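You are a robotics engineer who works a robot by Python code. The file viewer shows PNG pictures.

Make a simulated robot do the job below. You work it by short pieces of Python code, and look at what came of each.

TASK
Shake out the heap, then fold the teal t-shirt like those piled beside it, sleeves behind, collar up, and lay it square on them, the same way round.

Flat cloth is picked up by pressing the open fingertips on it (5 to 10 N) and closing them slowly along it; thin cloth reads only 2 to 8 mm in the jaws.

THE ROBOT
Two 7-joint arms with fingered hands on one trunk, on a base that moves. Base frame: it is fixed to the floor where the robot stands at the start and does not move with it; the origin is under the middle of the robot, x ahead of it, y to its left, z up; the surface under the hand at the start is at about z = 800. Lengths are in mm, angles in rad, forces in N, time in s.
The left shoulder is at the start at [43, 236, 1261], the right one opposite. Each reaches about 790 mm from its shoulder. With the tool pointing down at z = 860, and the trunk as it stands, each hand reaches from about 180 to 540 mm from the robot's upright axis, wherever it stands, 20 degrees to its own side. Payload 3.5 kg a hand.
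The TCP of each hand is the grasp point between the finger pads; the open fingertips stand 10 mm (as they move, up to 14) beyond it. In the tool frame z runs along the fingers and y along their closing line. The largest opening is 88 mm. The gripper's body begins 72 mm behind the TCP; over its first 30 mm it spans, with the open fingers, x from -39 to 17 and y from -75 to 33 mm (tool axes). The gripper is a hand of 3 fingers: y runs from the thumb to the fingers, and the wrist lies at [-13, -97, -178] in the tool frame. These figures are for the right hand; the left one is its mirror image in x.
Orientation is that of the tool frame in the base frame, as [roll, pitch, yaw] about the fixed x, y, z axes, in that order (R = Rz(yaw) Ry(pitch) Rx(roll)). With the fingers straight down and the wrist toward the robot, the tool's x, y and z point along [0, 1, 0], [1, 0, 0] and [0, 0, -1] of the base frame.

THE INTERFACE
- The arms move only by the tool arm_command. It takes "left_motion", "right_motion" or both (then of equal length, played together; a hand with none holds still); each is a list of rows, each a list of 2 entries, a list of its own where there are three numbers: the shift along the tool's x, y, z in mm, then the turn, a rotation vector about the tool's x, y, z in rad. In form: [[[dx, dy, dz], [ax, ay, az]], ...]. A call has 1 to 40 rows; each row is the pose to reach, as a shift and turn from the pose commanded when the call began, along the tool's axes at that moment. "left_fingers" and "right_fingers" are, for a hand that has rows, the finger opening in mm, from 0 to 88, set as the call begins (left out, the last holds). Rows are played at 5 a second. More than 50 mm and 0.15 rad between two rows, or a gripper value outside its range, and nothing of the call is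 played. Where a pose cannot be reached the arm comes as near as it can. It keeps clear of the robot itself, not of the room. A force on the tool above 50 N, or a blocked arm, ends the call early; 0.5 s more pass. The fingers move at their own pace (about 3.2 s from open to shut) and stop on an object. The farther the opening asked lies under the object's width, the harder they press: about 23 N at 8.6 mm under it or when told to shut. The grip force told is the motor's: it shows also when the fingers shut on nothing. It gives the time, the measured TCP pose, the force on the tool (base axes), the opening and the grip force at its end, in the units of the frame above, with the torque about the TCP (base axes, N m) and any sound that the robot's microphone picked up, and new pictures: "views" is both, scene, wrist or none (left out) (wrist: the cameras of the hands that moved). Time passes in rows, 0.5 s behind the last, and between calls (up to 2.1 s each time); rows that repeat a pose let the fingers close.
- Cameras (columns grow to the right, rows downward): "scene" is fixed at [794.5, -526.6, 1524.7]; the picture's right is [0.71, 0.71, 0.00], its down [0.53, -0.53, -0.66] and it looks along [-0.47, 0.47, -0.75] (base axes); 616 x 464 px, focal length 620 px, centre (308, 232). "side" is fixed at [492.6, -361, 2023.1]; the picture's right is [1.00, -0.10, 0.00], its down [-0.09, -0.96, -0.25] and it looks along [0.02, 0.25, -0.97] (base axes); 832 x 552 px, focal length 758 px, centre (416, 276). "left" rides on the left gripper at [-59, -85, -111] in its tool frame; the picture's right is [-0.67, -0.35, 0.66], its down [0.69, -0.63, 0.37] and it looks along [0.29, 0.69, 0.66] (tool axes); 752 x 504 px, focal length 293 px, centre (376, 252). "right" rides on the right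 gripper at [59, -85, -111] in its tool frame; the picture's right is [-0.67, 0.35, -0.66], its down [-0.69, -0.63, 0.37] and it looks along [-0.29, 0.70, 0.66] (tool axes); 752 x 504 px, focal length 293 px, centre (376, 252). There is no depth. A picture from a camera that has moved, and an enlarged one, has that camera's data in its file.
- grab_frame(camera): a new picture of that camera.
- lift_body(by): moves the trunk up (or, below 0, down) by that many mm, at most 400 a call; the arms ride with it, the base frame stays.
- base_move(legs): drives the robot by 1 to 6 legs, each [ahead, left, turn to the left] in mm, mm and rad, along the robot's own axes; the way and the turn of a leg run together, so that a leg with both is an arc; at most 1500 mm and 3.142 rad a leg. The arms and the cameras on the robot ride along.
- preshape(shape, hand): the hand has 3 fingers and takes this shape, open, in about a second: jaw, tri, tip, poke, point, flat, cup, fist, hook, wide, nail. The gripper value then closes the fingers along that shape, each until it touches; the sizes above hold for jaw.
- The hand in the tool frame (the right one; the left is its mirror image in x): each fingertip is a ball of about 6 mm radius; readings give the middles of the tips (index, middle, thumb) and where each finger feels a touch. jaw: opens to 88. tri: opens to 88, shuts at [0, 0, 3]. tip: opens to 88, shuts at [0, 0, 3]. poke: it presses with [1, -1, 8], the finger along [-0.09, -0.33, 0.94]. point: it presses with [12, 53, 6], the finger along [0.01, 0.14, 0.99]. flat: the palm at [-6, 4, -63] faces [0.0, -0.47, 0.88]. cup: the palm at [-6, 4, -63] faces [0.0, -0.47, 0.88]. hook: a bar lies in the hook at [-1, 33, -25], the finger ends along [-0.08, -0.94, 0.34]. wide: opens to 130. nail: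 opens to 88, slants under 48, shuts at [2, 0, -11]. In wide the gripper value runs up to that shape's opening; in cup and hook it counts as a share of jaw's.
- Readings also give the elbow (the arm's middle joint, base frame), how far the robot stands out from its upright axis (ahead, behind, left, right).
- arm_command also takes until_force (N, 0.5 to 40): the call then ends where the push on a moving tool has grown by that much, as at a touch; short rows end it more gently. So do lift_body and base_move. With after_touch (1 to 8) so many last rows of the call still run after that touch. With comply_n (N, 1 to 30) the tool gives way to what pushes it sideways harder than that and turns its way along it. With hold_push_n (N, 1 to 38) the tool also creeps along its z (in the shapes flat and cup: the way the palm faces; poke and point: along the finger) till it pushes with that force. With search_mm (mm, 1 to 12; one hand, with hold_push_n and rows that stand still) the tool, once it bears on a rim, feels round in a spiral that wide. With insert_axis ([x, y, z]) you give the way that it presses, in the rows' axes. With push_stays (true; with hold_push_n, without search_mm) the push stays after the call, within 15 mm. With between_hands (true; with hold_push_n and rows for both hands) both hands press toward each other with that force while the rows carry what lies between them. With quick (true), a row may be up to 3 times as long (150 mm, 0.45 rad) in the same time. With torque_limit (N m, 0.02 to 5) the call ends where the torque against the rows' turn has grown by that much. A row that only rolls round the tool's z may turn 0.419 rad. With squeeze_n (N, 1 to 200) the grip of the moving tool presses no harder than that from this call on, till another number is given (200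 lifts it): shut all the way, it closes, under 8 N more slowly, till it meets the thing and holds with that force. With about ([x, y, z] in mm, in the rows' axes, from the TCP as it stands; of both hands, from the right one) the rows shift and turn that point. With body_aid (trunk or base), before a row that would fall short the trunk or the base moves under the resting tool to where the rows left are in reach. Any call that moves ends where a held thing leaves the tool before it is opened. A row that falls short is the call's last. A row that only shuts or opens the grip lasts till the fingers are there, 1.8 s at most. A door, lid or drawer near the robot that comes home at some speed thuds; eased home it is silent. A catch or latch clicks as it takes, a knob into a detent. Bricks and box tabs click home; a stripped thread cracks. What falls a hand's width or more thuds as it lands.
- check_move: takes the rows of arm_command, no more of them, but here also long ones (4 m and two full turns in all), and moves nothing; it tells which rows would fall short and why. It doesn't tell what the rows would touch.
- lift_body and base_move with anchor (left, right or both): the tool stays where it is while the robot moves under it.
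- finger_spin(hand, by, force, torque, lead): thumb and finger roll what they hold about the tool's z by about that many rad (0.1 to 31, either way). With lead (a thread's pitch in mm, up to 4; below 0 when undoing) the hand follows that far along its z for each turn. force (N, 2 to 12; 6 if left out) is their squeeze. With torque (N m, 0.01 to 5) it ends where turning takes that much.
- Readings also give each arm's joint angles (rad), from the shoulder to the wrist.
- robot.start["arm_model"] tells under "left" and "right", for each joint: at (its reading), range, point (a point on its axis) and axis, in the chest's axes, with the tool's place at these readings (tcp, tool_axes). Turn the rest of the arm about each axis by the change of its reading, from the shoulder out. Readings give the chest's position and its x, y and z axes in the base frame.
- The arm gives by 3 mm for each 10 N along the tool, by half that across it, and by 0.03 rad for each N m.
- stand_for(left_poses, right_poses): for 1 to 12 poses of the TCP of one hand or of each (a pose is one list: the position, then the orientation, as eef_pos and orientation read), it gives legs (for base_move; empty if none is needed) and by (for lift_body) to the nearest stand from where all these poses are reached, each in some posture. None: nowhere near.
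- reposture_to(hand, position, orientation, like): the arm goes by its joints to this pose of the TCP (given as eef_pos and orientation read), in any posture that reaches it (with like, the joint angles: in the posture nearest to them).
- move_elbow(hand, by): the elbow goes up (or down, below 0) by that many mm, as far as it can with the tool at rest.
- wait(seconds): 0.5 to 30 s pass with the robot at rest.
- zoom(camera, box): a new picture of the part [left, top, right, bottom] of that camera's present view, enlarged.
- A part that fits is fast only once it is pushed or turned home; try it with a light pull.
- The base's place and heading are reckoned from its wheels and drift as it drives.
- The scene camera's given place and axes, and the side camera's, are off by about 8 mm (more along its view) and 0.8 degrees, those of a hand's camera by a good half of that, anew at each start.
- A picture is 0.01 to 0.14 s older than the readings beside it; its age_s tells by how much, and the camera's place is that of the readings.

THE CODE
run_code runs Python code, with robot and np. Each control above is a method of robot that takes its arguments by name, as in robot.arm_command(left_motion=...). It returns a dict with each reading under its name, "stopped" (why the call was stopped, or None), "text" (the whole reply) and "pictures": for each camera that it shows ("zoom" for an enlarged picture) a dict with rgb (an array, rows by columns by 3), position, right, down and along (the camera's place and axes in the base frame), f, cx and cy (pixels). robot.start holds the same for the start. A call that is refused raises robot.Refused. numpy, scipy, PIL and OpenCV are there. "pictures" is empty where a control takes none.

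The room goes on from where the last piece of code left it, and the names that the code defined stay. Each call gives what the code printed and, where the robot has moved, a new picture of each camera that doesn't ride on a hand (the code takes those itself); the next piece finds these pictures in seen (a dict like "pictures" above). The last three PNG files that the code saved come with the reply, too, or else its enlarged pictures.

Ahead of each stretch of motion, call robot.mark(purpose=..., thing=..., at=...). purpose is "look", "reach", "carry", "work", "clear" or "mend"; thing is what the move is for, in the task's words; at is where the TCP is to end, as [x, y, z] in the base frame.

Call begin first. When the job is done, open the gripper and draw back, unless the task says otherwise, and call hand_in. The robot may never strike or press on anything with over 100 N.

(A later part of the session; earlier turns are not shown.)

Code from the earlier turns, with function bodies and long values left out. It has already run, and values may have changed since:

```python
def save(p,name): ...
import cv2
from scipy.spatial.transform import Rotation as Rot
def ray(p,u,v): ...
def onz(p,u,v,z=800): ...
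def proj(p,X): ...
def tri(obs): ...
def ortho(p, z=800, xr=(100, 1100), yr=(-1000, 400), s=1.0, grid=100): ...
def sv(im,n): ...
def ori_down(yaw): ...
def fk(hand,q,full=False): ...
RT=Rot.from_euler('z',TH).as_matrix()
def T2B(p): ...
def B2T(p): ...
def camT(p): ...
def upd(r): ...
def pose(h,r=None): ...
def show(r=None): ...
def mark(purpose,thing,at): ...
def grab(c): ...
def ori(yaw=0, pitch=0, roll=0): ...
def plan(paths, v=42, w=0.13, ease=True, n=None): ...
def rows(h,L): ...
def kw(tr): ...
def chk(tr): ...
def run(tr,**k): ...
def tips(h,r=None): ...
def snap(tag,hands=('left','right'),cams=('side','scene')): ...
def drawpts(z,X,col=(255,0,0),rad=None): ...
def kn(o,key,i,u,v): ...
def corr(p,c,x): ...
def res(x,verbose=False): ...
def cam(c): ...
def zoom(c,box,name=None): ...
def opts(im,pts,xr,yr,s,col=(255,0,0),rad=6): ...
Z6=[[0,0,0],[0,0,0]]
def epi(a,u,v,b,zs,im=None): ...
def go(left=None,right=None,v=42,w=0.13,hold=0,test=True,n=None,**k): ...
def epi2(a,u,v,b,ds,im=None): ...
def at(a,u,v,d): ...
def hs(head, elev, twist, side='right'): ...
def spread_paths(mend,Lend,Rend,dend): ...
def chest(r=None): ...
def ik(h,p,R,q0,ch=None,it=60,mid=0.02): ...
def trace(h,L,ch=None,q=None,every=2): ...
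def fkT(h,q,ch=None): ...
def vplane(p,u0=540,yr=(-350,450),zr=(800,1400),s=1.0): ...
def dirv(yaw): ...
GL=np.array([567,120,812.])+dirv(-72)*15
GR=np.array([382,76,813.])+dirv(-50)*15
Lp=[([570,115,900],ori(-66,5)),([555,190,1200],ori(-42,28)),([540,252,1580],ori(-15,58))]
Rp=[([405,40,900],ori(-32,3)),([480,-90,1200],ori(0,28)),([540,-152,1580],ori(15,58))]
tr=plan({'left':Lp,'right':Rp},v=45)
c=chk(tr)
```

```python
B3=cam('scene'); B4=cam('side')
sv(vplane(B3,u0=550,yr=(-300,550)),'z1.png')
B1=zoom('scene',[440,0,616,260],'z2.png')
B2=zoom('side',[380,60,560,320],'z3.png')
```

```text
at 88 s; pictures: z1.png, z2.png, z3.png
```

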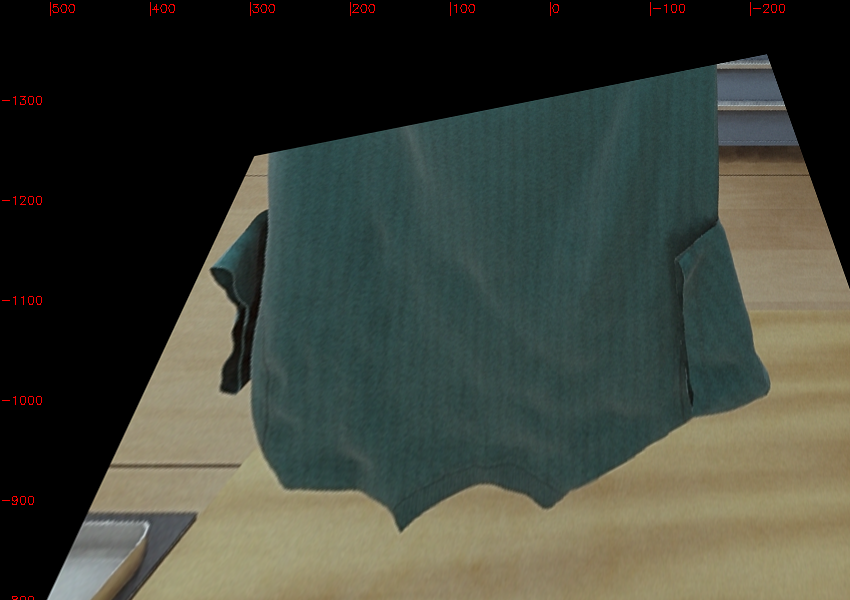

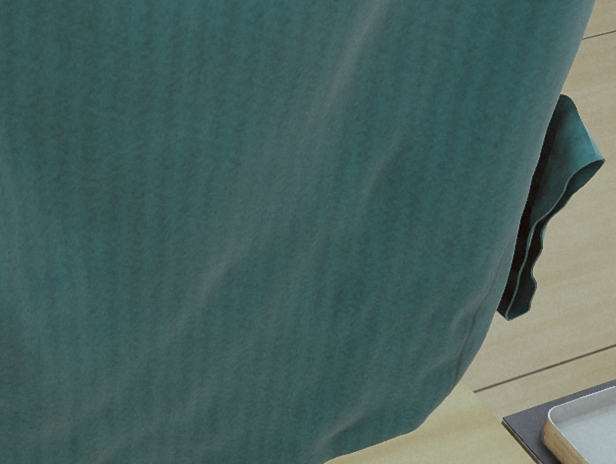

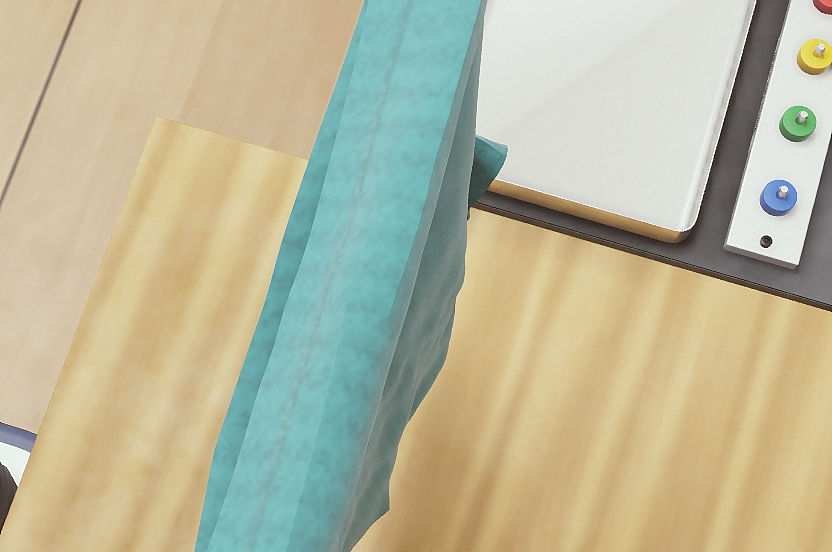

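```python
def sim(way,drag=1.0,mu=0.6,L=630,N=22,lag=0.25,tend=None,lin=0.15,rec=False):
    way=np.array(way,float); dt=0.002; T=0.2*(len(way)-1)+1.0
    ts=np.arange(0,T,dt); cmd=np.stack([np.interp(ts,0.2*np.arange(len(way)),way[:,k]) for k in range(2)],1)
    w=2/(lag*0.6); h=way[0].copy(); hv=np.zeros(2); l=L/N
    X=np.stack([np.full(N+1,h[0]),h[1]-l*np.arange(N+1)],1); V=np.zeros_like(X)
    m=np.ones(N+1); m[int(N*0.65):]=1.45; im=1/m; im[0]=0; out=[]
    for k,t in enumerate(ts):
        hv+=dt*(w*w*(cmd[k]-h)-2*w*hv); h=h+dt*hv
        tg=np.gradient(X,axis=0); tg/=np.linalg.norm(tg,axis=1)[:,None]+1e-9; n=np.stack([-tg[:,1],tg[:,0]],1); vn=(V*n).sum(1)
        V+=dt*(np.array([0,-9810])-(drag*2.25e-3*np.abs(vn)*vn/m)[:,None]*n-lin*V)
        Y=X+dt*V; Y[0]=h; z0=Y[:,1].copy()
        for it in range(6):
            for o in (0,1):
                i=np.arange(o,N,2); d=Y[i+1]-Y[i]; dn=np.linalg.norm(d,axis=1); c=((dn-l)/dn/(im[i]+im[i+1]))[:,None]*d
                Y[i]+=c*im[i][:,None]; Y[i+1]-=c*im[i+1][:,None]
        pen=np.maximum(803-Y[:,1],0); pen[0]=0; Y[:,1]+=pen
        dx=Y[:,0]-X[:,0]; Y[:,0]-=np.sign(dx)*np.minimum(np.abs(dx),mu*pen); Y[:,0]=np.minimum(Y[:,0],1088)
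        V=(Y-X)/dt; X=Y
        if k%50==0: out.append(X.copy())
    return out
def drawsim(outs,name):
    ims=[]
    for o in outs:
        im=np.full((430,480,3),255,np.uint8); cv2.line(im,(int(95*0.5),int((1640-800)*0.5)),(444,420),(150,100,0),2)
        for k,X in enumerate(o):
            c=int(255*k/len(o)); cv2.polylines(im,[np.stack([(X[:,0]-200)*0.5,(1640-X[:,1])*0.5],1).astype(np.int32)],False,(c,0,255-c),1)
        ims.append(im)
    sv(np.hstack(ims),name)
way=[(540,1578),(490,1580),(450,1580),(450,1578),(550,1565),(690,1520),(770,1420),(785,1290),(750,1170),(680,1070),(600,990),(520,925),(455,880),(405,850),(365,832),(345,822)]
outs=[sim(way,drag=d,mu=mu) for d,mu in [(0,0.6),(0.5,0.6),(1.2,0.6)]]
drawsim(outs,'z1.png')
for o in outs: print(max(X[-1,0] for X in o).round(), o[-1][-1].round(), o[-1][:,0].max().round())
```

```text
819.0 [631. 803.] 802.0
729.0 [573. 803.] 774.0
656.0 [516. 803.] 745.0
at 88 s; pictures: z1.png
```

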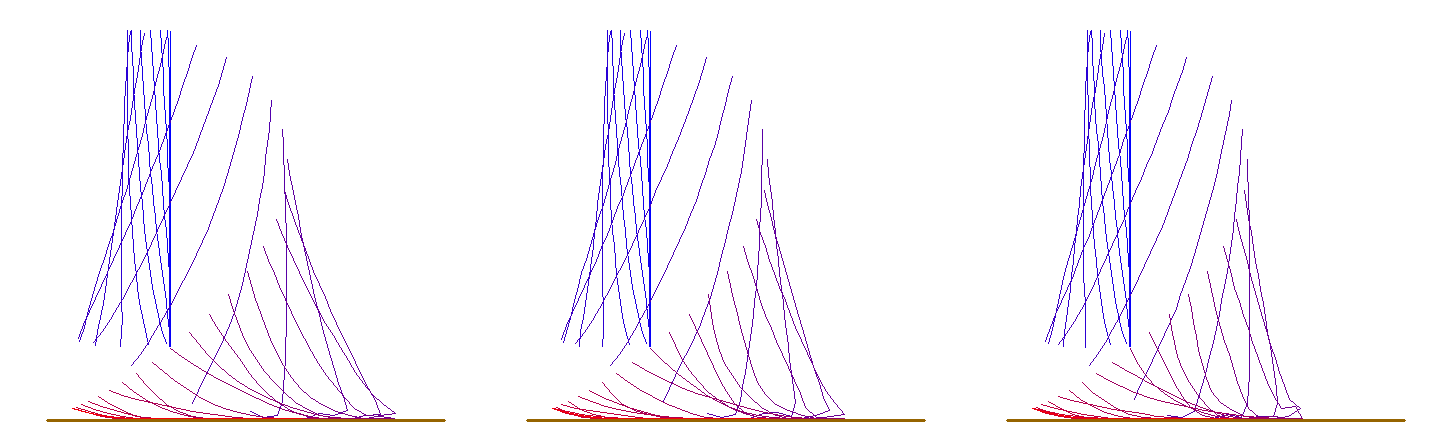

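```python
def pitch_of(z): return float(np.interp(z,[820,1000,1300,1580],[20,40,62,70]))
ENV={}
for z in [1600,1500,1400,1300,1200,1100,1000,900]:
    lo,hi=560,900
    while hi-lo>10:
        m=(lo+hi)/2
        c=chk({'left':[([m,254,z],ori(-10,pitch_of(z)))],'right':[([m,-154,z],ori(10,pitch_of(z)))]})
        if 'short' in c: hi=m
        else: lo=m
    ENV[z]=lo
print(ENV)
```

```text
{1600: 767.1875, 1500: 815.0, 1400: 841.5625, 1300: 852.1875, 1200: 846.875, 1100: 836.25, 1000: 804.375, 900: 761.875}
at 88 s; pictures: scene, side
```

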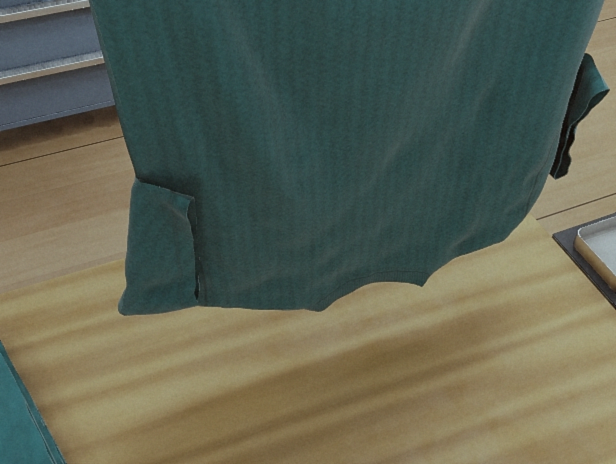

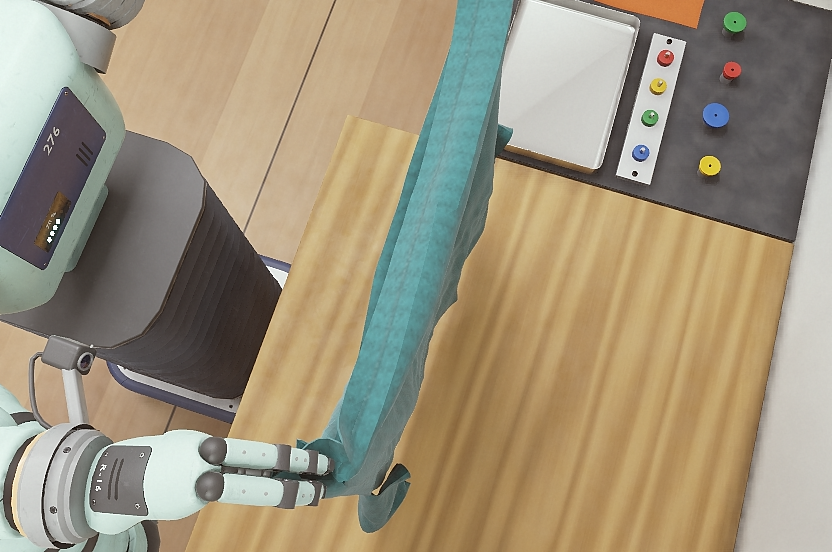

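```python
def both(u,z,pit,yaw=15,half=203,vc=50):
    return (np.array([u,vc+half,z],float),ori(-yaw,pit)),(np.array([u,vc-half,z],float),ori(yaw,pit))
seq=[(540,1625,58),(540,1505,45),(540,1505,45),(540,1625,58),(540,1625,58),(540,1505,45),(540,1505,45),(540,1590,52),(540,1590,52)]
tr={'left':[both(*s)[0] for s in seq],'right':[both(*s)[1] for s in seq]}
c=chk(tr); print(c); assert 'short' not in c
mark('work','shake out the teal t-shirt',tr['right'][-1][0])
t0=robot.grab_frame(camera='scene')['t'] if 't' in robot.grab_frame(camera='scene') else None
r=run(tr,quick=True); show(); print(t0)
save(cam('right'),'right.png'); save(cam('left'),'left.png')
```

```text
every row is in reach
t 91.0 stopped None
left [ 538.3  253.  1590.3] z [ 0.76 -0.21 -0.62] y [ 0.6  -0.16  0.79] F [-1.2  0.6 -3.9] w 0.0 gf 23.1 q [ 1.78  1.12 -0.47  1.59  1.47 -1.49  1.01] elb [ 274.  465. 1390.]
right [ 538.3 -153.2 1590.7] z [ 0.76  0.2  -0.62] y [0.59 0.16 0.79] F [-2.4  0.7 -1.7] w 0.0 gf 22.8 q [ 1.68  0.65  0.09  1.58  1.25 -1.99  0.89] elb [ 345. -269. 1343.]
base [15.8 49.8] 0.2 chest [   7.   50. 1250.] tilt 2.8 trunk [-326.0, 129.0] out [540.0, 250.0, 490.0, 380.0]
None
at 92 s; pictures: scene, side, right.png, left.png
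```

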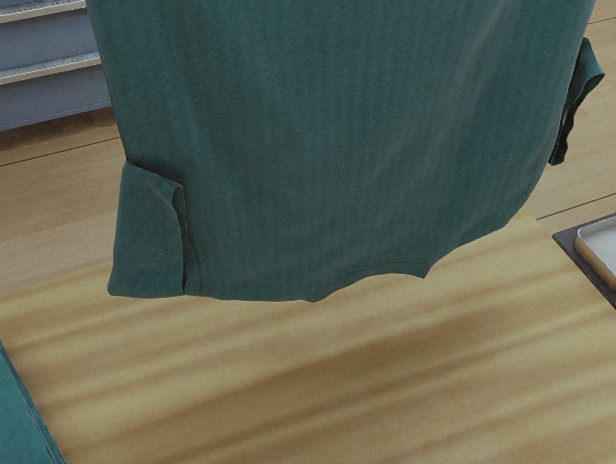

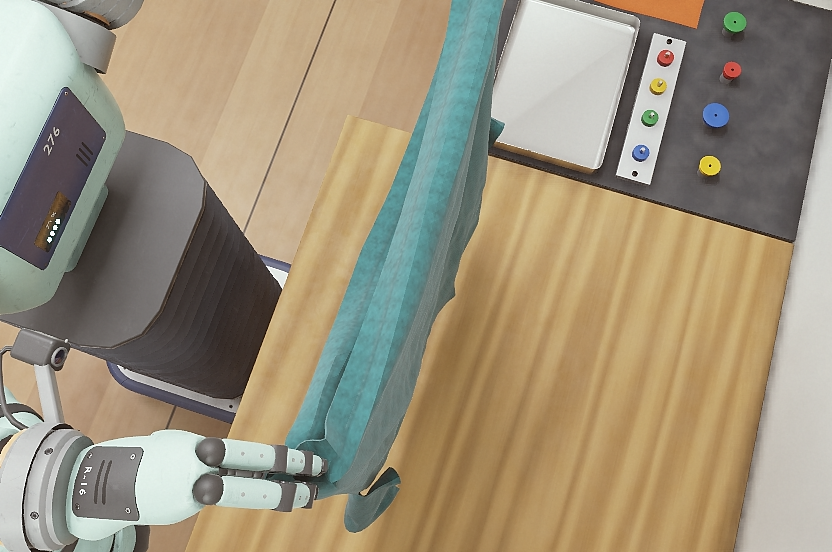

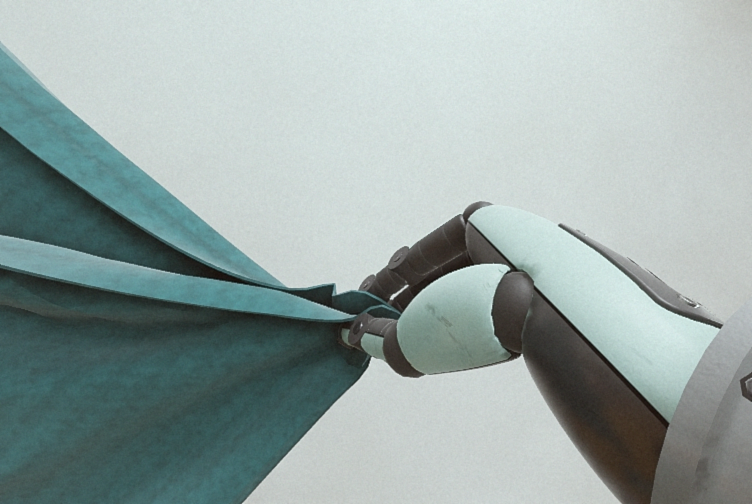

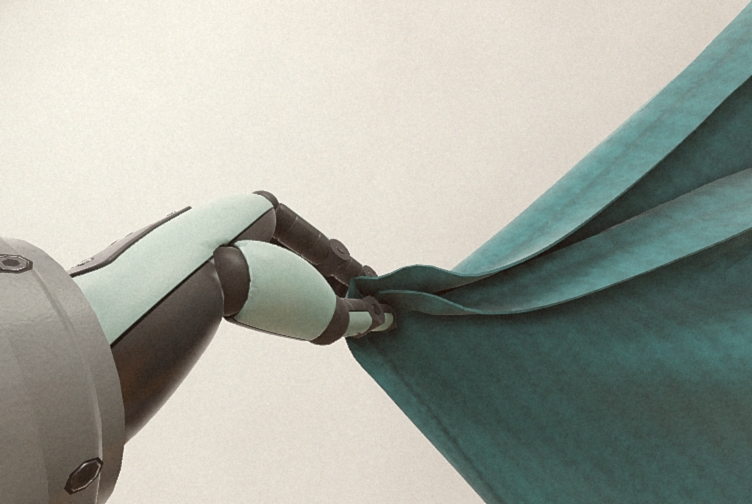

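```python
def simv(WAY,drag,mu,L=630,N=16,lag=0.25,lin=0.1,dt=0.004):
    B,K,_=WAY.shape; T=0.2*(K-1)+0.5; w=2/(lag*0.7); h=WAY[:,0].copy(); hv=np.zeros((B,2)); l=L/N
    X=np.zeros((B,N+1,2)); X[...,0]=h[:,:1]; X[...,1]=h[:,1:]-l*np.arange(N+1); V=np.zeros_like(X)
    m=np.ones(N+1); m[int(N*0.65):]=1.45; im=1/m; im[0]=0
    umin=np.full(B,1e9); umax=np.zeros(B); td=np.full(B,np.nan)
    for t in np.arange(0,T,dt):
        k=min(int(t/0.2),K-2); f=min(1,t/0.2-k); cmd=WAY[:,k]*(1-f)+WAY[:,k+1]*f
        hv+=dt*(w*w*(cmd-h)-2*w*hv); h=h+dt*hv
        tg=np.gradient(X,axis=1); tg/=np.linalg.norm(tg,axis=2)[...,None]+1e-9; n=np.stack([-tg[...,1],tg[...,0]],-1); vn=(V*n).sum(-1)
        V+=dt*(np.array([0,-9810])-(drag[:,None]*2.25e-3*np.abs(vn)*vn/m)[...,None]*n-lin*V)
        Y=X+dt*V; Y[:,0]=h
        for it in range(6):
            for o in (0,1):
                a=Y[:,o:N:2]; b=Y[:,o+1:N+1:2]; ia=im[o:N:2]; ib=im[o+1:N+1:2]
                d=b-a; dn=np.sqrt((d*d).sum(-1)); c=((dn-l)/dn/(ia+ib))[...,None]*d
                a+=c*ia[:,None]; b-=c*ib[:,None]
        pen=np.maximum(803-Y[...,1],0); pen[:,0]=0; Y[...,1]+=pen
        dx=Y[...,0]-X[...,0]; Y[...,0]-=np.sign(dx)*np.minimum(np.abs(dx),mu[:,None]*pen); Y[...,0]=np.minimum(Y[...,0],1088)
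        V=(Y-X)/dt; X=Y
        new=np.isnan(td)&(pen[:,-1]>0); td[new]=X[new,-1,0]
        umin=np.minimum(umin,X[:,-1,0]); umax=np.maximum(umax,X[:,-1,0])
    return X,umin,umax,td
def env(z): return np.interp(z,sorted(ENV),[ENV[k] for k in sorted(ENV)])-22
def mkway(p):
    ub,uf,zf,z1,z2,z3,d1,d2,d3,zb=p
    W=[(538,1590),(538+(ub-538)*0.3,1590+(zb-1590)*.3),(538+(ub-538)*0.8,1590+(zb-1590)*.8),(ub,zb)]
    W+=[(ub+(uf-ub)*s,zb+(zf-zb)*q) for s,q in [(0.3,0.2),(0.68,0.55),(1.0,1.0)]]
    u=uf;z=zf
    for dz,du in [(z1,d1),(z2,d2),(z3,d3)]:
        z-=dz;u=min(u+du,env(z)); W.append((u,z))
    # then down and back to the table's edge
    P=np.array([(u,z),(u-25,z-0.42*(z-822)),(345+0.42*(u-345),822+0.2*(z-822)),(345,822)])
    for s in [0.13,0.26,0.39,0.51,0.62,0.72,0.81,0.88,0.94,0.98,1.0]:
        W.append(tuple((1-s)**3*P[0]+3*s*(1-s)**2*P[1]+3*s*s*(1-s)*P[2]+s**3*P[3]))
    return np.array(W)
rng=np.random.default_rng(0)
mean=np.array([430,760,1560,20,70,120,20,0,0,1590.]); sd=np.array([30,20,30,30,40,30,20,20,20,20.])
cases=[(0,0.6),(0.5,0.6),(1.2,0.6)]
import time; t1=time.time()
for it in range(7):
    C=mean+sd*rng.standard_normal((120,10)); C[0]=mean
    W=np.array([mkway(p) for p in C]); WW=np.repeat(W,3,0)
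    X,umin,umax,td=simv(WW,np.tile([c[0] for c in cases],120),np.tile([c[1] for c in cases],120))
    end=X[:,-1,0].reshape(-1,3); td=td.reshape(-1,3); st=np.linalg.norm(np.diff(W,axis=1),axis=2).max(1)
    cost=np.maximum(975-end,0).mean(1)+0.3*np.maximum(975-td,0).mean(1)+0.4*np.maximum(umax.reshape(-1,3)-1070,0).mean(1)+3*np.maximum(st-138,0)+3*np.maximum(W[...,0]-env(W[...,1]),0).max(1)+np.maximum(270-umin.reshape(-1,3),0).max(1)+np.maximum(W[...,1].max(1)-1630,0)
    o=np.argsort(cost)[:15]; mean=C[o].mean(0); sd=C[o].std(0)*1.1+2
    print(it,cost[o[0]].round(1),end[o[0]].round(),td[o[0]].round(),umax.reshape(-1,3)[o[0]].round(),umin.reshape(-1,3)[o[0]].round(),round(time.time()-t1))
WB=W[o[0]]; print(WB.round())
drawsim([sim(WB,drag=d,mu=mu,lin=0.1) for d,mu in cases],'z1.png')
```

```text
0 28.6 [976. 974. 897.] [1042. 1005.  954.] [1071. 1010.  956.] [402. 406. 412.] 6
1 16.8 [933. 976. 976.] [1063. 1065.  972.] [1088. 1069.  976.] [300. 312. 325.] 11
2 17.5 [976. 976. 975.] [1059. 1045.  980.] [1088. 1049.  982.] [389. 394. 400.] 16
3 6.8 [976. 976. 964.] [1065. 1062.  969.] [1088. 1065.  970.] [343. 351. 361.] 20
4 7.0 [976. 976. 963.] [1062. 1038.  968.] [1088. 1040.  970.] [396. 400. 406.] 25
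5 2.8 [976. 976. 975.] [1070. 1046.  971.] [1088. 1049.  975.] [374. 380. 387.] 29
6 2.6 [976. 976. 976.] [1067. 1045.  973.] [1088. 1047.  977.] [382. 387. 394.] 34
[[ 538. 1590.]
 [ 512. 1589.]
 [ 468. 1588.]
 [ 451. 1587.]
 [ 543. 1576.]
 [ 659. 1556.]
 [ 757. 1531.]
 [ 788. 1509.]
 [ 805. 1455.]
 [ 826. 1342.]
 [ 805. 1258.]
 [ 765. 1177.]
 [ 709. 1100.]
 [ 646. 1034.]
 [ 582.  977.]
 [ 521.  930.]
 [ 464.  891.]
 [ 419.  863.]
 [ 382.  842.]
 [ 357.  828.]
 [ 345.  822.]]
at 92 s; pictures: z1.png
```

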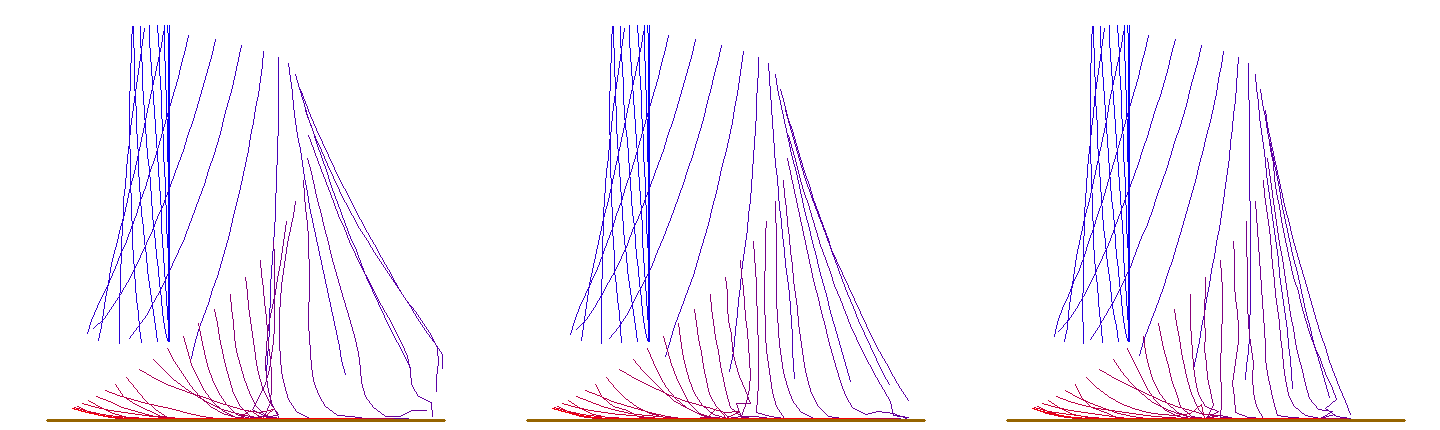

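```python
WF=np.array([(538,1590),(508,1589),(462,1588),(445,1587),(540,1577),(657,1557),(750,1532),(780,1508),(792,1455),(785,1355),(738,1262),(675,1175),(610,1098),(552,1030),(503,972),(463,925),(433,890),(412,868),(402,858)],float)
outs=[sim(WF,drag=d,mu=mu,lin=0.1) for d,mu in cases]; drawsim(outs,'z1.png')
for o in outs: print(max(X[-1,0] for X in o).round(), o[-1][-1].round(), o[-1][:,0].max().round())
pits=[52,52,53,55,58,62,66,68,68,65,60,54,48,42,36,31,27,24,22]
yaws=[15,15,15,15,13,11,10,10,10,10,11,13,15,17,19,21,23,24,25]
seq=[both(u,z,p,y,half=204,vc=55) for (u,z),p,y in zip(WF,pits,yaws)][1:]
tr={'left':[s[0] for s in seq],'right':[s[1] for s in seq]}
print(chk(tr)); print(np.linalg.norm(np.diff(WF,axis=0),axis=1).round())
trace('right',tr['right'],every=1);
```

```text
1086.0 [893. 803.] 893.0
1045.0 [970. 803.] 970.0
972.0 [962. 803.] 962.0
every row is in reach
[ 30.  46.  17.  96. 119.  96.  38.  54. 100. 104. 107. 101.  89.  76.
  62.  46.  30.  14.]
0 [ 508. -149. 1589.] [ 1.66  0.76  0.02  1.68  1.38 -2.03  1.04] 0.0 0.0 [ 338. -292. 1347.]
1 [ 462. -149. 1588.] [ 1.67  0.93 -0.06  1.82  1.55 -2.04  1.22] 0.0 0.0 [ 313. -333. 1360.]
2 [ 445. -149. 1587.] [ 1.66  1.05 -0.12  1.89  1.57 -1.94  1.27] 0.0 0.0 [ 293. -359. 1365.]
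3 [ 540. -149. 1577.] [ 1.57  0.89 -0.14  1.72  1.22 -1.66  1.  ] 0.0 0.0 [ 323. -331. 1331.]
4 [ 657. -149. 1557.] [ 1.54  0.72 -0.17  1.38  0.87 -1.22  0.68] 0.0 0.0 [ 347. -289. 1307.]
5 [ 750. -149. 1532.] [ 1.6   0.59 -0.2   0.97  0.69 -0.76  0.41] 0.0 0.0 [ 358. -250. 1312.]
6 [ 780. -149. 1508.] [ 1.6   0.56 -0.24  0.82  0.67 -0.55  0.31] 0.0 0.0 [ 360. -240. 1310.]
7 [ 792. -149. 1455.] [ 1.48  0.54 -0.23  0.88  0.58 -0.48  0.35] 0.0 0.0 [ 362. -246. 1273.]
8 [ 785. -149. 1355.] [ 1.23  0.51 -0.19  1.11  0.44 -0.5   0.45] 0.0 0.0 [ 350. -261. 1195.]
9 [ 738. -149. 1262.] [ 0.94  0.5  -0.16  1.44  0.42 -0.64  0.53] 0.0 0.0 [ 312. -284. 1116.]
10 [ 675. -149. 1175.] [ 0.67  0.52 -0.17  1.72  0.45 -0.74  0.57] 0.0 0.0 [ 255. -308. 1057.]
11 [ 610. -149. 1098.] [ 0.43  0.54 -0.2   1.92  0.46 -0.78  0.59] 0.0 0.0 [ 192. -328. 1020.]
12 [ 552. -149. 1030.] [ 0.23  0.57 -0.23  2.03  0.45 -0.76  0.57] 0.0 0.0 [ 133. -342. 1002.]
13 [ 503. -149.  972.] [ 0.08  0.6  -0.28  2.09  0.45 -0.73  0.55] 0.0 0.0 [  87. -353.  998.]
14 [ 463. -149.  925.] [-0.03  0.63 -0.33  2.1   0.44 -0.69  0.51] 0.0 0.0 [  54. -361. 1000.]
15 [ 433. -149.  890.] [-0.09  0.67 -0.38  2.09  0.43 -0.65  0.49] 0.0 0.0 [  34. -368. 1006.]
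16 [ 412. -149.  868.] [-0.13  0.68 -0.41  2.08  0.43 -0.64  0.48] 0.0 0.0 [  23. -371. 1009.]
17 [ 402. -149.  858.] [-0.13  0.7  -0.43  2.08  0.44 -0.65  0.48] 0.0 0.0 [  21. -375. 1012.]
at 92 s; pictures: scene, side, z1.png
```

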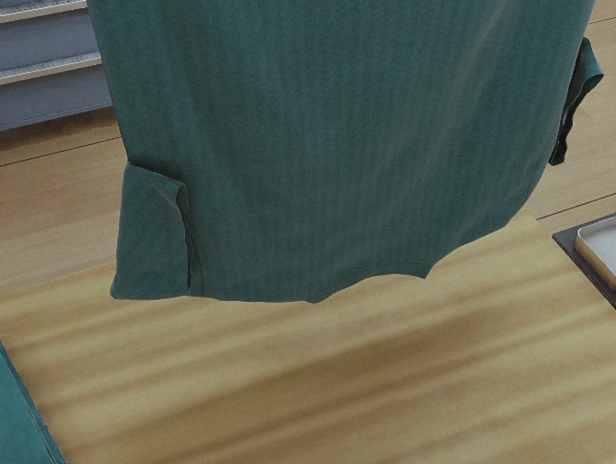

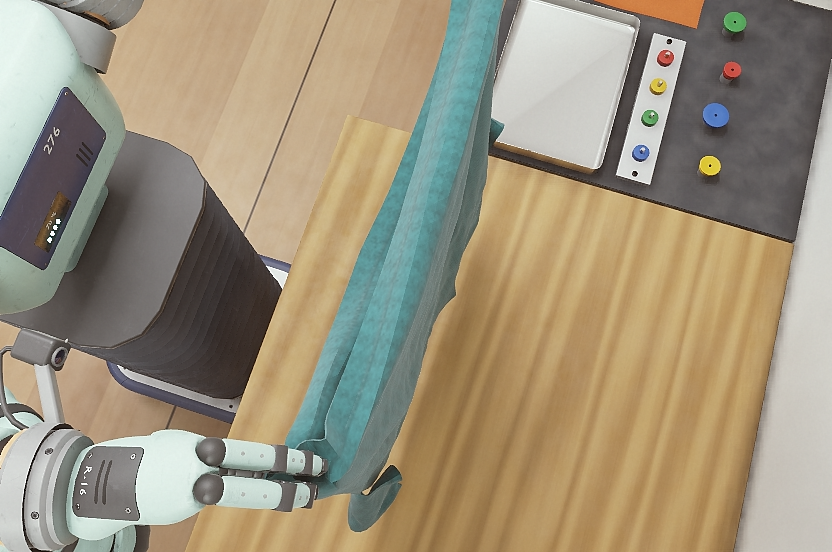

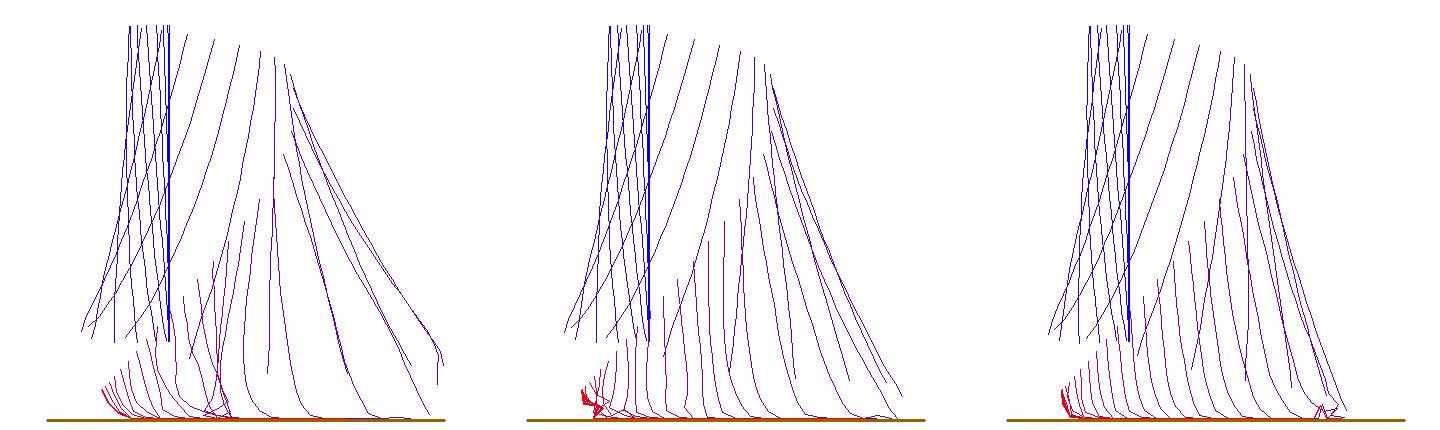

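```python
WF=np.array([(538,1590),(508,1589),(462,1588),(445,1587),(540,1577),(657,1557),(748,1532),(777,1505),(790,1445),(790,1328),(752,1232),(690,1150),(620,1078),(555,1014),(502,960),(460,918),(428,886),(406,866),(396,857)],float)
outs=[sim(WF,drag=d,mu=mu,lin=0.1) for d,mu in cases]
for o in outs: print(max(X[-1,0] for X in o).round(), o[-1][-1].round(), o[-1][:,0].max().round())
pits=[52,52,53,55,57,60,62,63,62,57,50,44,38,33,29,25,22,20,19]
seq=[both(u,z,p,y,half=204,vc=55) for (u,z),p,y in zip(WF,pits,yaws)][1:]
tr={'left':[s[0] for s in seq],'right':[s[1] for s in seq]}
c=chk(tr); print(c); assert 'short' not in c
mark('work','shake the teal t-shirt out flat on the table',tr['right'][-1][0])
r=run(tr,quick=True); show()
def topview(name='top.png',xr=(250,1100),yr=(-350,450),s=1.0,z=803):
    im=ortho(cam('side'),z=z,xr=xr,yr=yr,s=s,grid=50); sv(im,name); return im
topview();
```

```text
1087.0 [960. 803.] 960.0
1044.0 [1015.  803.] 1015.0
970.0 [960. 803.] 960.0
every row is in reach
t 97.0 stopped None
left [398.9 260.9 856.7] z [ 0.3  -0.13 -0.94] y [ 0.86 -0.4   0.33] F [ 0.7  0.2 -0.6] w 0.0 gf 23.0 q [-0.01  0.92 -0.61  2.1   0.28 -0.66  0.85] elb [  54.  519. 1052.]
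right [ 395.5 -149.1  857.3] z [ 0.3   0.14 -0.94] y [0.85 0.4  0.33] F [-0.7  0.4 -1.8] w 0.0 gf 23.4 q [-0.18  0.56 -0.31  2.1   0.63 -0.81  0.25] elb [   3. -343.  991.]
base [15.8 49.8] 0.2 chest [   4.   49. 1250.] tilt 2.7 trunk [-326.0, 129.0] out [410.0, 250.0, 550.0, 460.0]
at 97 s; pictures: scene, side, top.png
```

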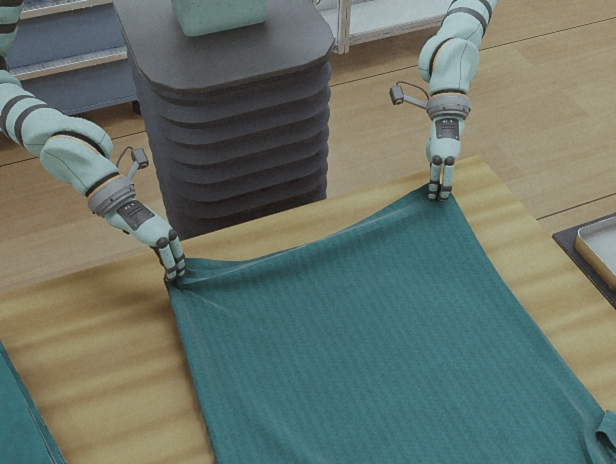

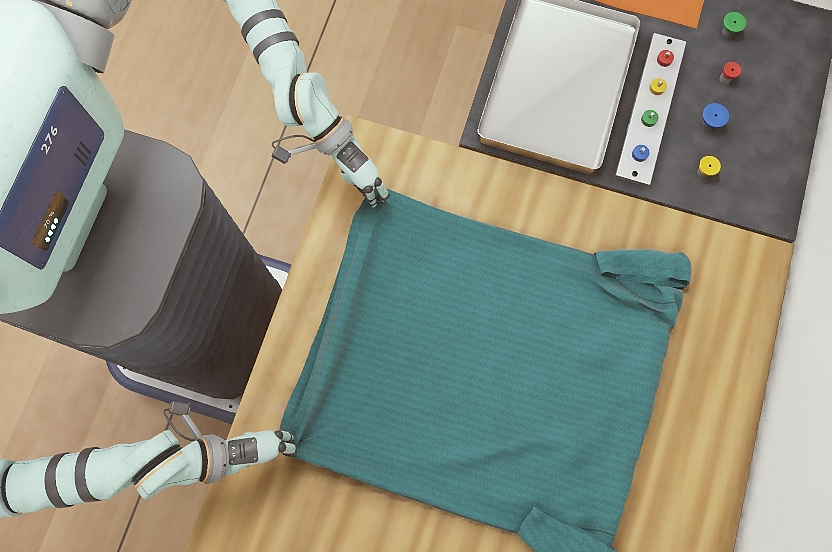

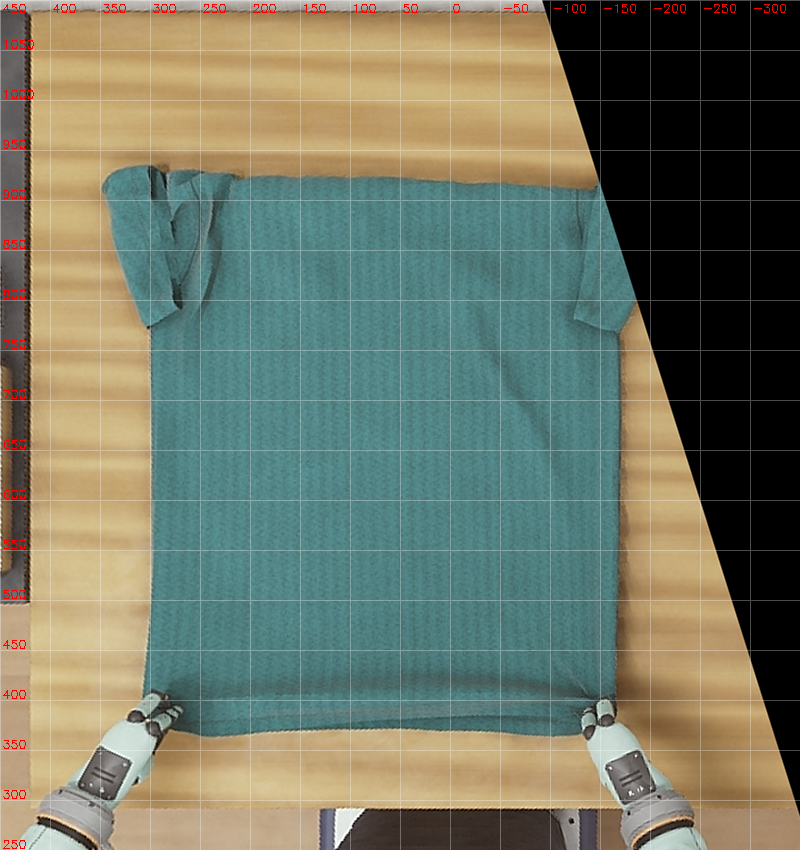

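```python
B2=zoom('side',[560,230,720,360],'z1.png')
B3=zoom('side',[490,420,680,552],'z2.png')
B4=cam('right'); save(B4,'right.png')
def eul(R): return [float(x) for x in Rot.from_matrix(RT@R).as_euler('xyz')]
def P6(p,R): return [float(x) for x in T2B(p)]+eul(R)
for u in [700,750,800,850,900,950]:
    for pit in [0,20]:
        print(u,pit,robot.stand_for(left_poses=[P6([u,195,810],ori(0,pit))],right_poses=[P6([u,-85,810],ori(0,pit))])['text'].replace('\n',' '), '|',chk({'left':[([u,195,810],ori(0,pit))]})[60:190])
```

```text
700 0 legs: [] by: -300.0 | ed; short by 20.0 mm and 0.035 rad; the last pose is in reach with the trunk moved by -100.0 mm; with body_aid the robot looks for
700 20 legs: [] by: -200.0 | 
750 0 legs: [[75.0, 0.0, 0.0]] by: -300.0 | ed; short by 63.0 mm and 0.087 rad; the last pose is in reach with the trunk moved by -200.0 mm; with body_aid the robot looks for
750 20 legs: [] by: -300.0 | ed; short by 41.0 mm and 0.052 rad; the last pose is in reach with the trunk moved by -150.0 mm; with body_aid the robot looks for
800 0 legs: [[150.0, 0.0, 0.0]] by: -200.0 | ed; short by 108.0 mm and 0.14 rad; the last pose is in reach with the trunk moved by -250.0 mm; with body_aid the robot looks for
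800 20 legs: [[75.0, 0.0, 0.0]] by: -300.0 | ed; short by 88.0 mm and 0.105 rad; the last pose is in reach with the trunk moved by -200.0 mm; with body_aid the robot looks for
850 0 legs: [[150.0, 0.0, 0.0]] by: -200.0 | ed; short by 155.0 mm and 0.175 rad; the last pose is in reach with the trunk moved by -300.0 mm; with body_aid the robot looks fo
850 20 legs: [[75.0, 0.0, 0.0]] by: -300.0 | ed; short by 136.0 mm and 0.122 rad; the last pose is in reach with the trunk moved by -250.0 mm; with body_aid the robot looks fo
900 0 legs: [[150.0, 0.0, 0.0]] by: -200.0 | ed; short by 202.0 mm and 0.209 rad; no clear posture reaches the last pose from here; it does with the base 100.0 mm ahead and 0.
900 20 legs: [[150.0, 0.0, 0.0]] by: -200.0 | ed; short by 185.0 mm and 0.157 rad; the last pose is in reach with the trunk moved by -250.0 mm; with body_aid the robot looks fo
950 0 legs: None by: None | ed; short by 250.0 mm and 0.244 rad; no clear posture reaches the last pose from here; it does with the base 200.0 mm ahead and 0.
950 20 legs: [[150.0, 0.0, 0.0]] by: -200.0 | ed; short by 236.0 mm and 0.175 rad; no clear posture reaches the last pose from here; it does with the base 100.0 mm ahead and 0.
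at 101 s; pictures: scene, side, z1.png, z2.png, right.png
```

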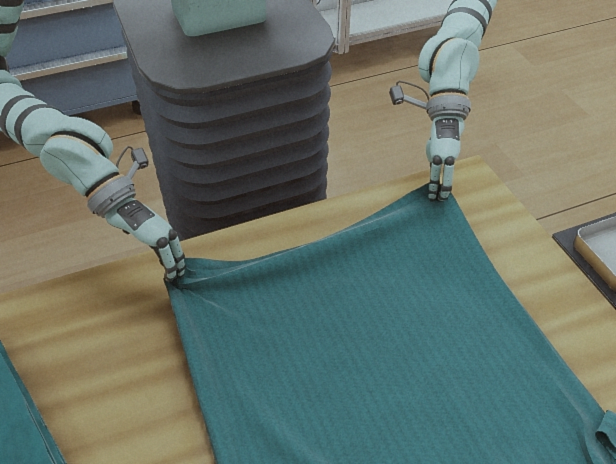

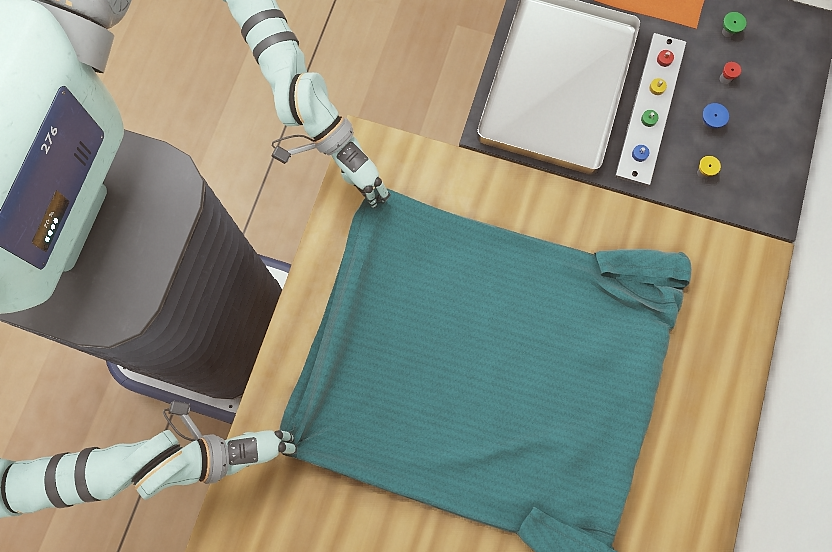

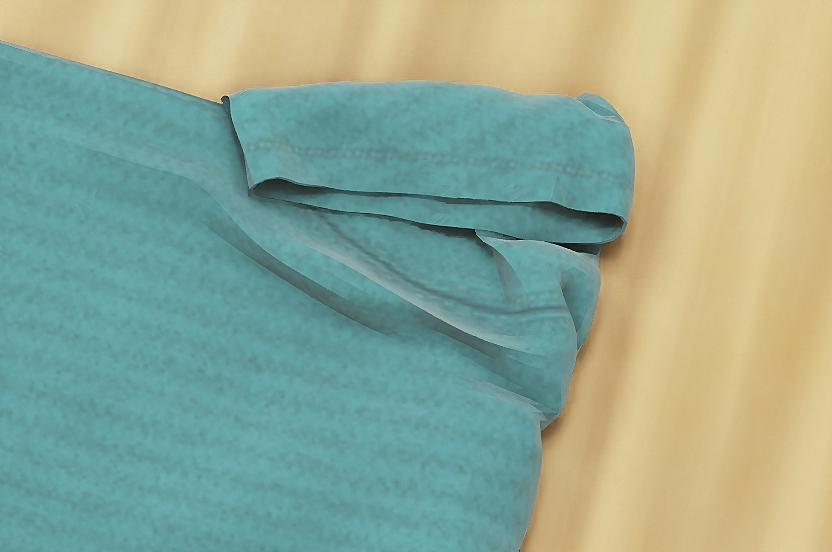

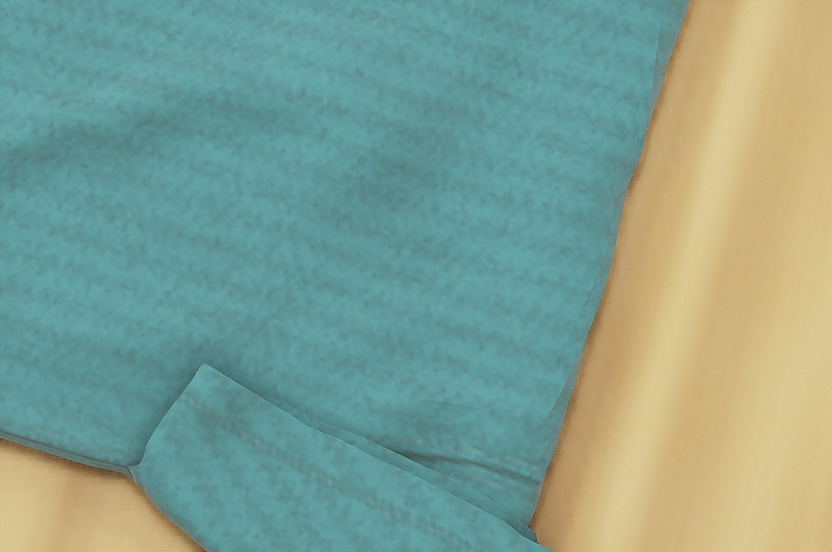

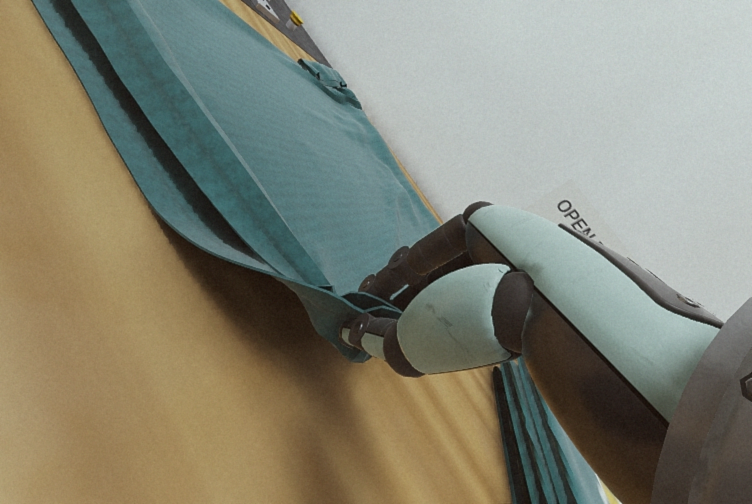

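```python
def stretch(W,k):
    t=np.arange(len(W))*k; tt=np.arange(0,t[-1]+1); return np.stack([np.interp(tt,t,W[:,i]) for i in range(2)],1)
for k in [1.0,1.15]:
  for lag in [0.25,0.35]:
    W=stretch(WF,k); ds=np.array([0,0.5,1,1.5,2,3,0,0,0.]); 
    for L in [655]:
        X,umin,umax,td=simv(np.repeat(W[None],6,0),ds[:6],np.full(6,0.7),L=L,lag=lag)
        print(k,lag,L,'tip',X[:,-1,0].round(),'far',X[...,0].max(1).round(),'td',td.round())
for lin in [0.5,1,1.5,2.5]:
    X,umin,umax,td=simv(WF[None],np.zeros(1),np.full(1,0.7),L=655,lin=lin); print('lin',lin,'tip',X[:,-1,0].round(),'far',X[...,0].max(1).round(),'td',td.round())
```

```text
1.0 0.25 655 tip [1040. 1018.  958.  881.  864.  799.] far [1040. 1018.  999.  922.  946.  881.] td [1074. 1029.  951.  890.  846.  790.]
1.0 0.35 655 tip [1031.  990.  941.  881.  850.  798.] far [1031.  990.  982.  963.  932.  879.] td [1076.  997.  924.  871.  832.  781.]
1.15 0.25 655 tip [963. 963. 942. 911. 881. 843.] far [963. 963. 942. 911. 922. 925.] td [1030.  992.  955.  920.  888.  837.]
1.15 0.35 655 tip [963. 961. 924. 903. 878. 833.] far [963. 961. 924. 944. 919. 915.] td [1008.  971.  935.  902.  873.  826.]
lin 0.5 tip [1045.] far [1045.] td [1062.]
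lin 1 tip [993.] far [993.] td [996.]
lin 1.5 tip [939.] far [980.] td [930.]
lin 2.5 tip [799.] far [840.] td [831.]
at 101 s; pictures: none, as the robot has not moved
```

```python
def bp(L,**k):
    s=[both(*x,**k) for x in L]; return {'left':[a for a,b in s],'right':[b for a,b in s]}
P1=bp([(330,835,12,35),(240,825,0,48)],half=203,vc=55)
P2=bp([(330,835,12,35),(240,825,0,48),(236,750,0,50),(236,670,0,50)],half=203,vc=55)
print(chk(plan(P2,v=30)))
mark('work','draw the teal t-shirt flat',P1['right'][-1][0])
go(**P1,v=28)
topview(xr=(150,1000));
```

```text
every row is in reach
t 103.5 stopped None
left [239.2 258.4 825.9] z [-0. -0. -1.] y [ 0.67 -0.74 -0.  ] F [ 3.3  0.7 -0.4] w 0.0 gf 23.1 q [ 0.02  1.23 -0.96  2.32  0.48 -0.7   0.65] elb [  57.  565. 1127.]
right [ 243.6 -147.8  823.3] z [-0.   -0.01 -1.  ] y [ 0.67  0.74 -0.01] F [-0.9  1.1 -0.9] w 0.0 gf 23.1 q [-0.32  0.86 -0.5   2.3   0.83 -0.99  0.14] elb [ -29. -409. 1053.]
base [15.8 49.8] 0.2 chest [   4.   49. 1251.] tilt 2.6 trunk [-326.0, 129.0] out [260.0, 250.0, 590.0, 540.0]
at 104 s; pictures: scene, side, top.png
```

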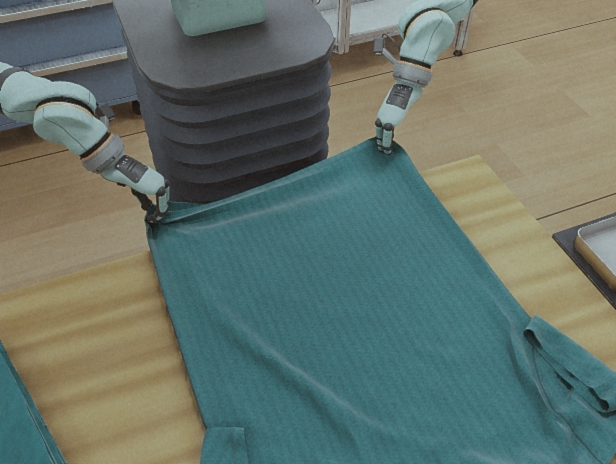

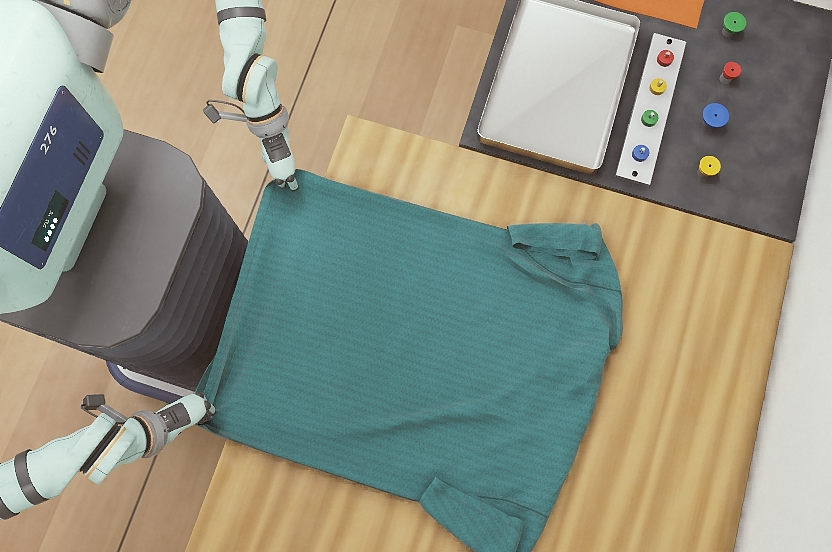

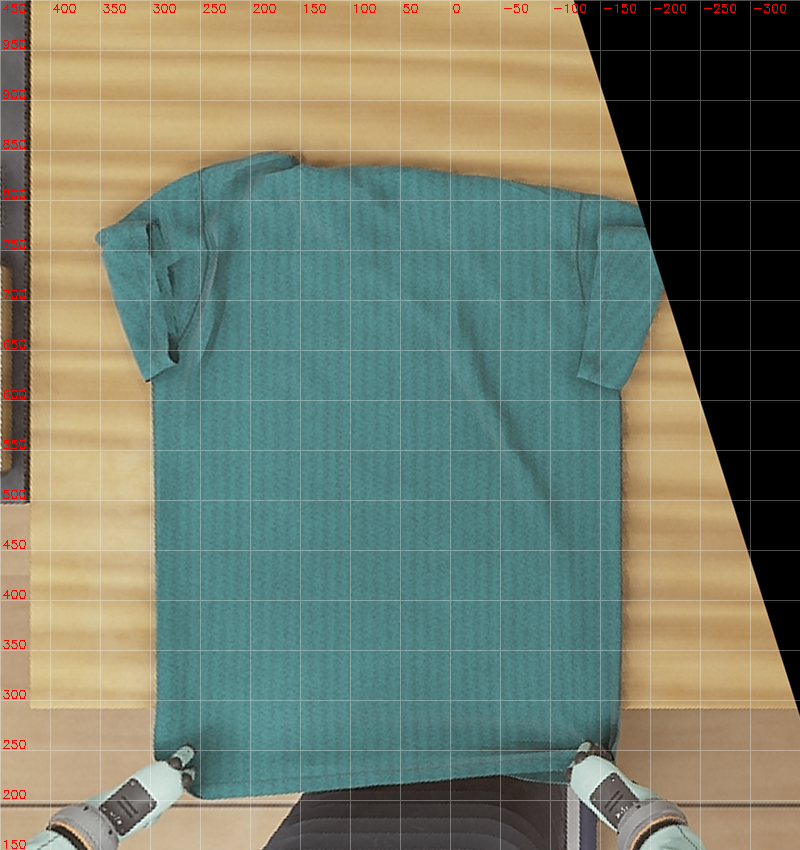

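```python
P2=bp([(236,770,0,50),(236,700,0,50)],half=203,vc=55)
mark('work','draw the teal t-shirt flat',P2['right'][-1][0])
go(**P2,v=25)
topview(xr=(150,1000));
B2=zoom('side',[450,200,640,552],'z1.png')
```

```text
t 105.9 stopped None
left [236.3 257.8 699.9] z [-0.  0. -1.] y [ 0.64 -0.76 -0.  ] F [ 0.7 -1.   0.2] w 0.0 gf 23.2 q [ 0.03  0.97 -1.08  1.85  0.32 -0.42  0.45] elb [  55.  523. 1058.]
right [ 236.3 -147.1  700.6] z [ 0.  0. -1.] y [0.65 0.76 0.  ] F [-0.7 -0.5 -0.4] w 0.0 gf 23.0 q [-0.24  0.75 -0.69  1.85  0.75 -0.59 -0.18] elb [ -15. -382. 1022.]
base [15.8 49.8] 0.2 chest [   4.   49. 1251.] tilt 2.6 trunk [-326.0, 129.0] out [260.0, 250.0, 550.0, 510.0]
at 107 s; pictures: scene, side, top.png, z1.png
```

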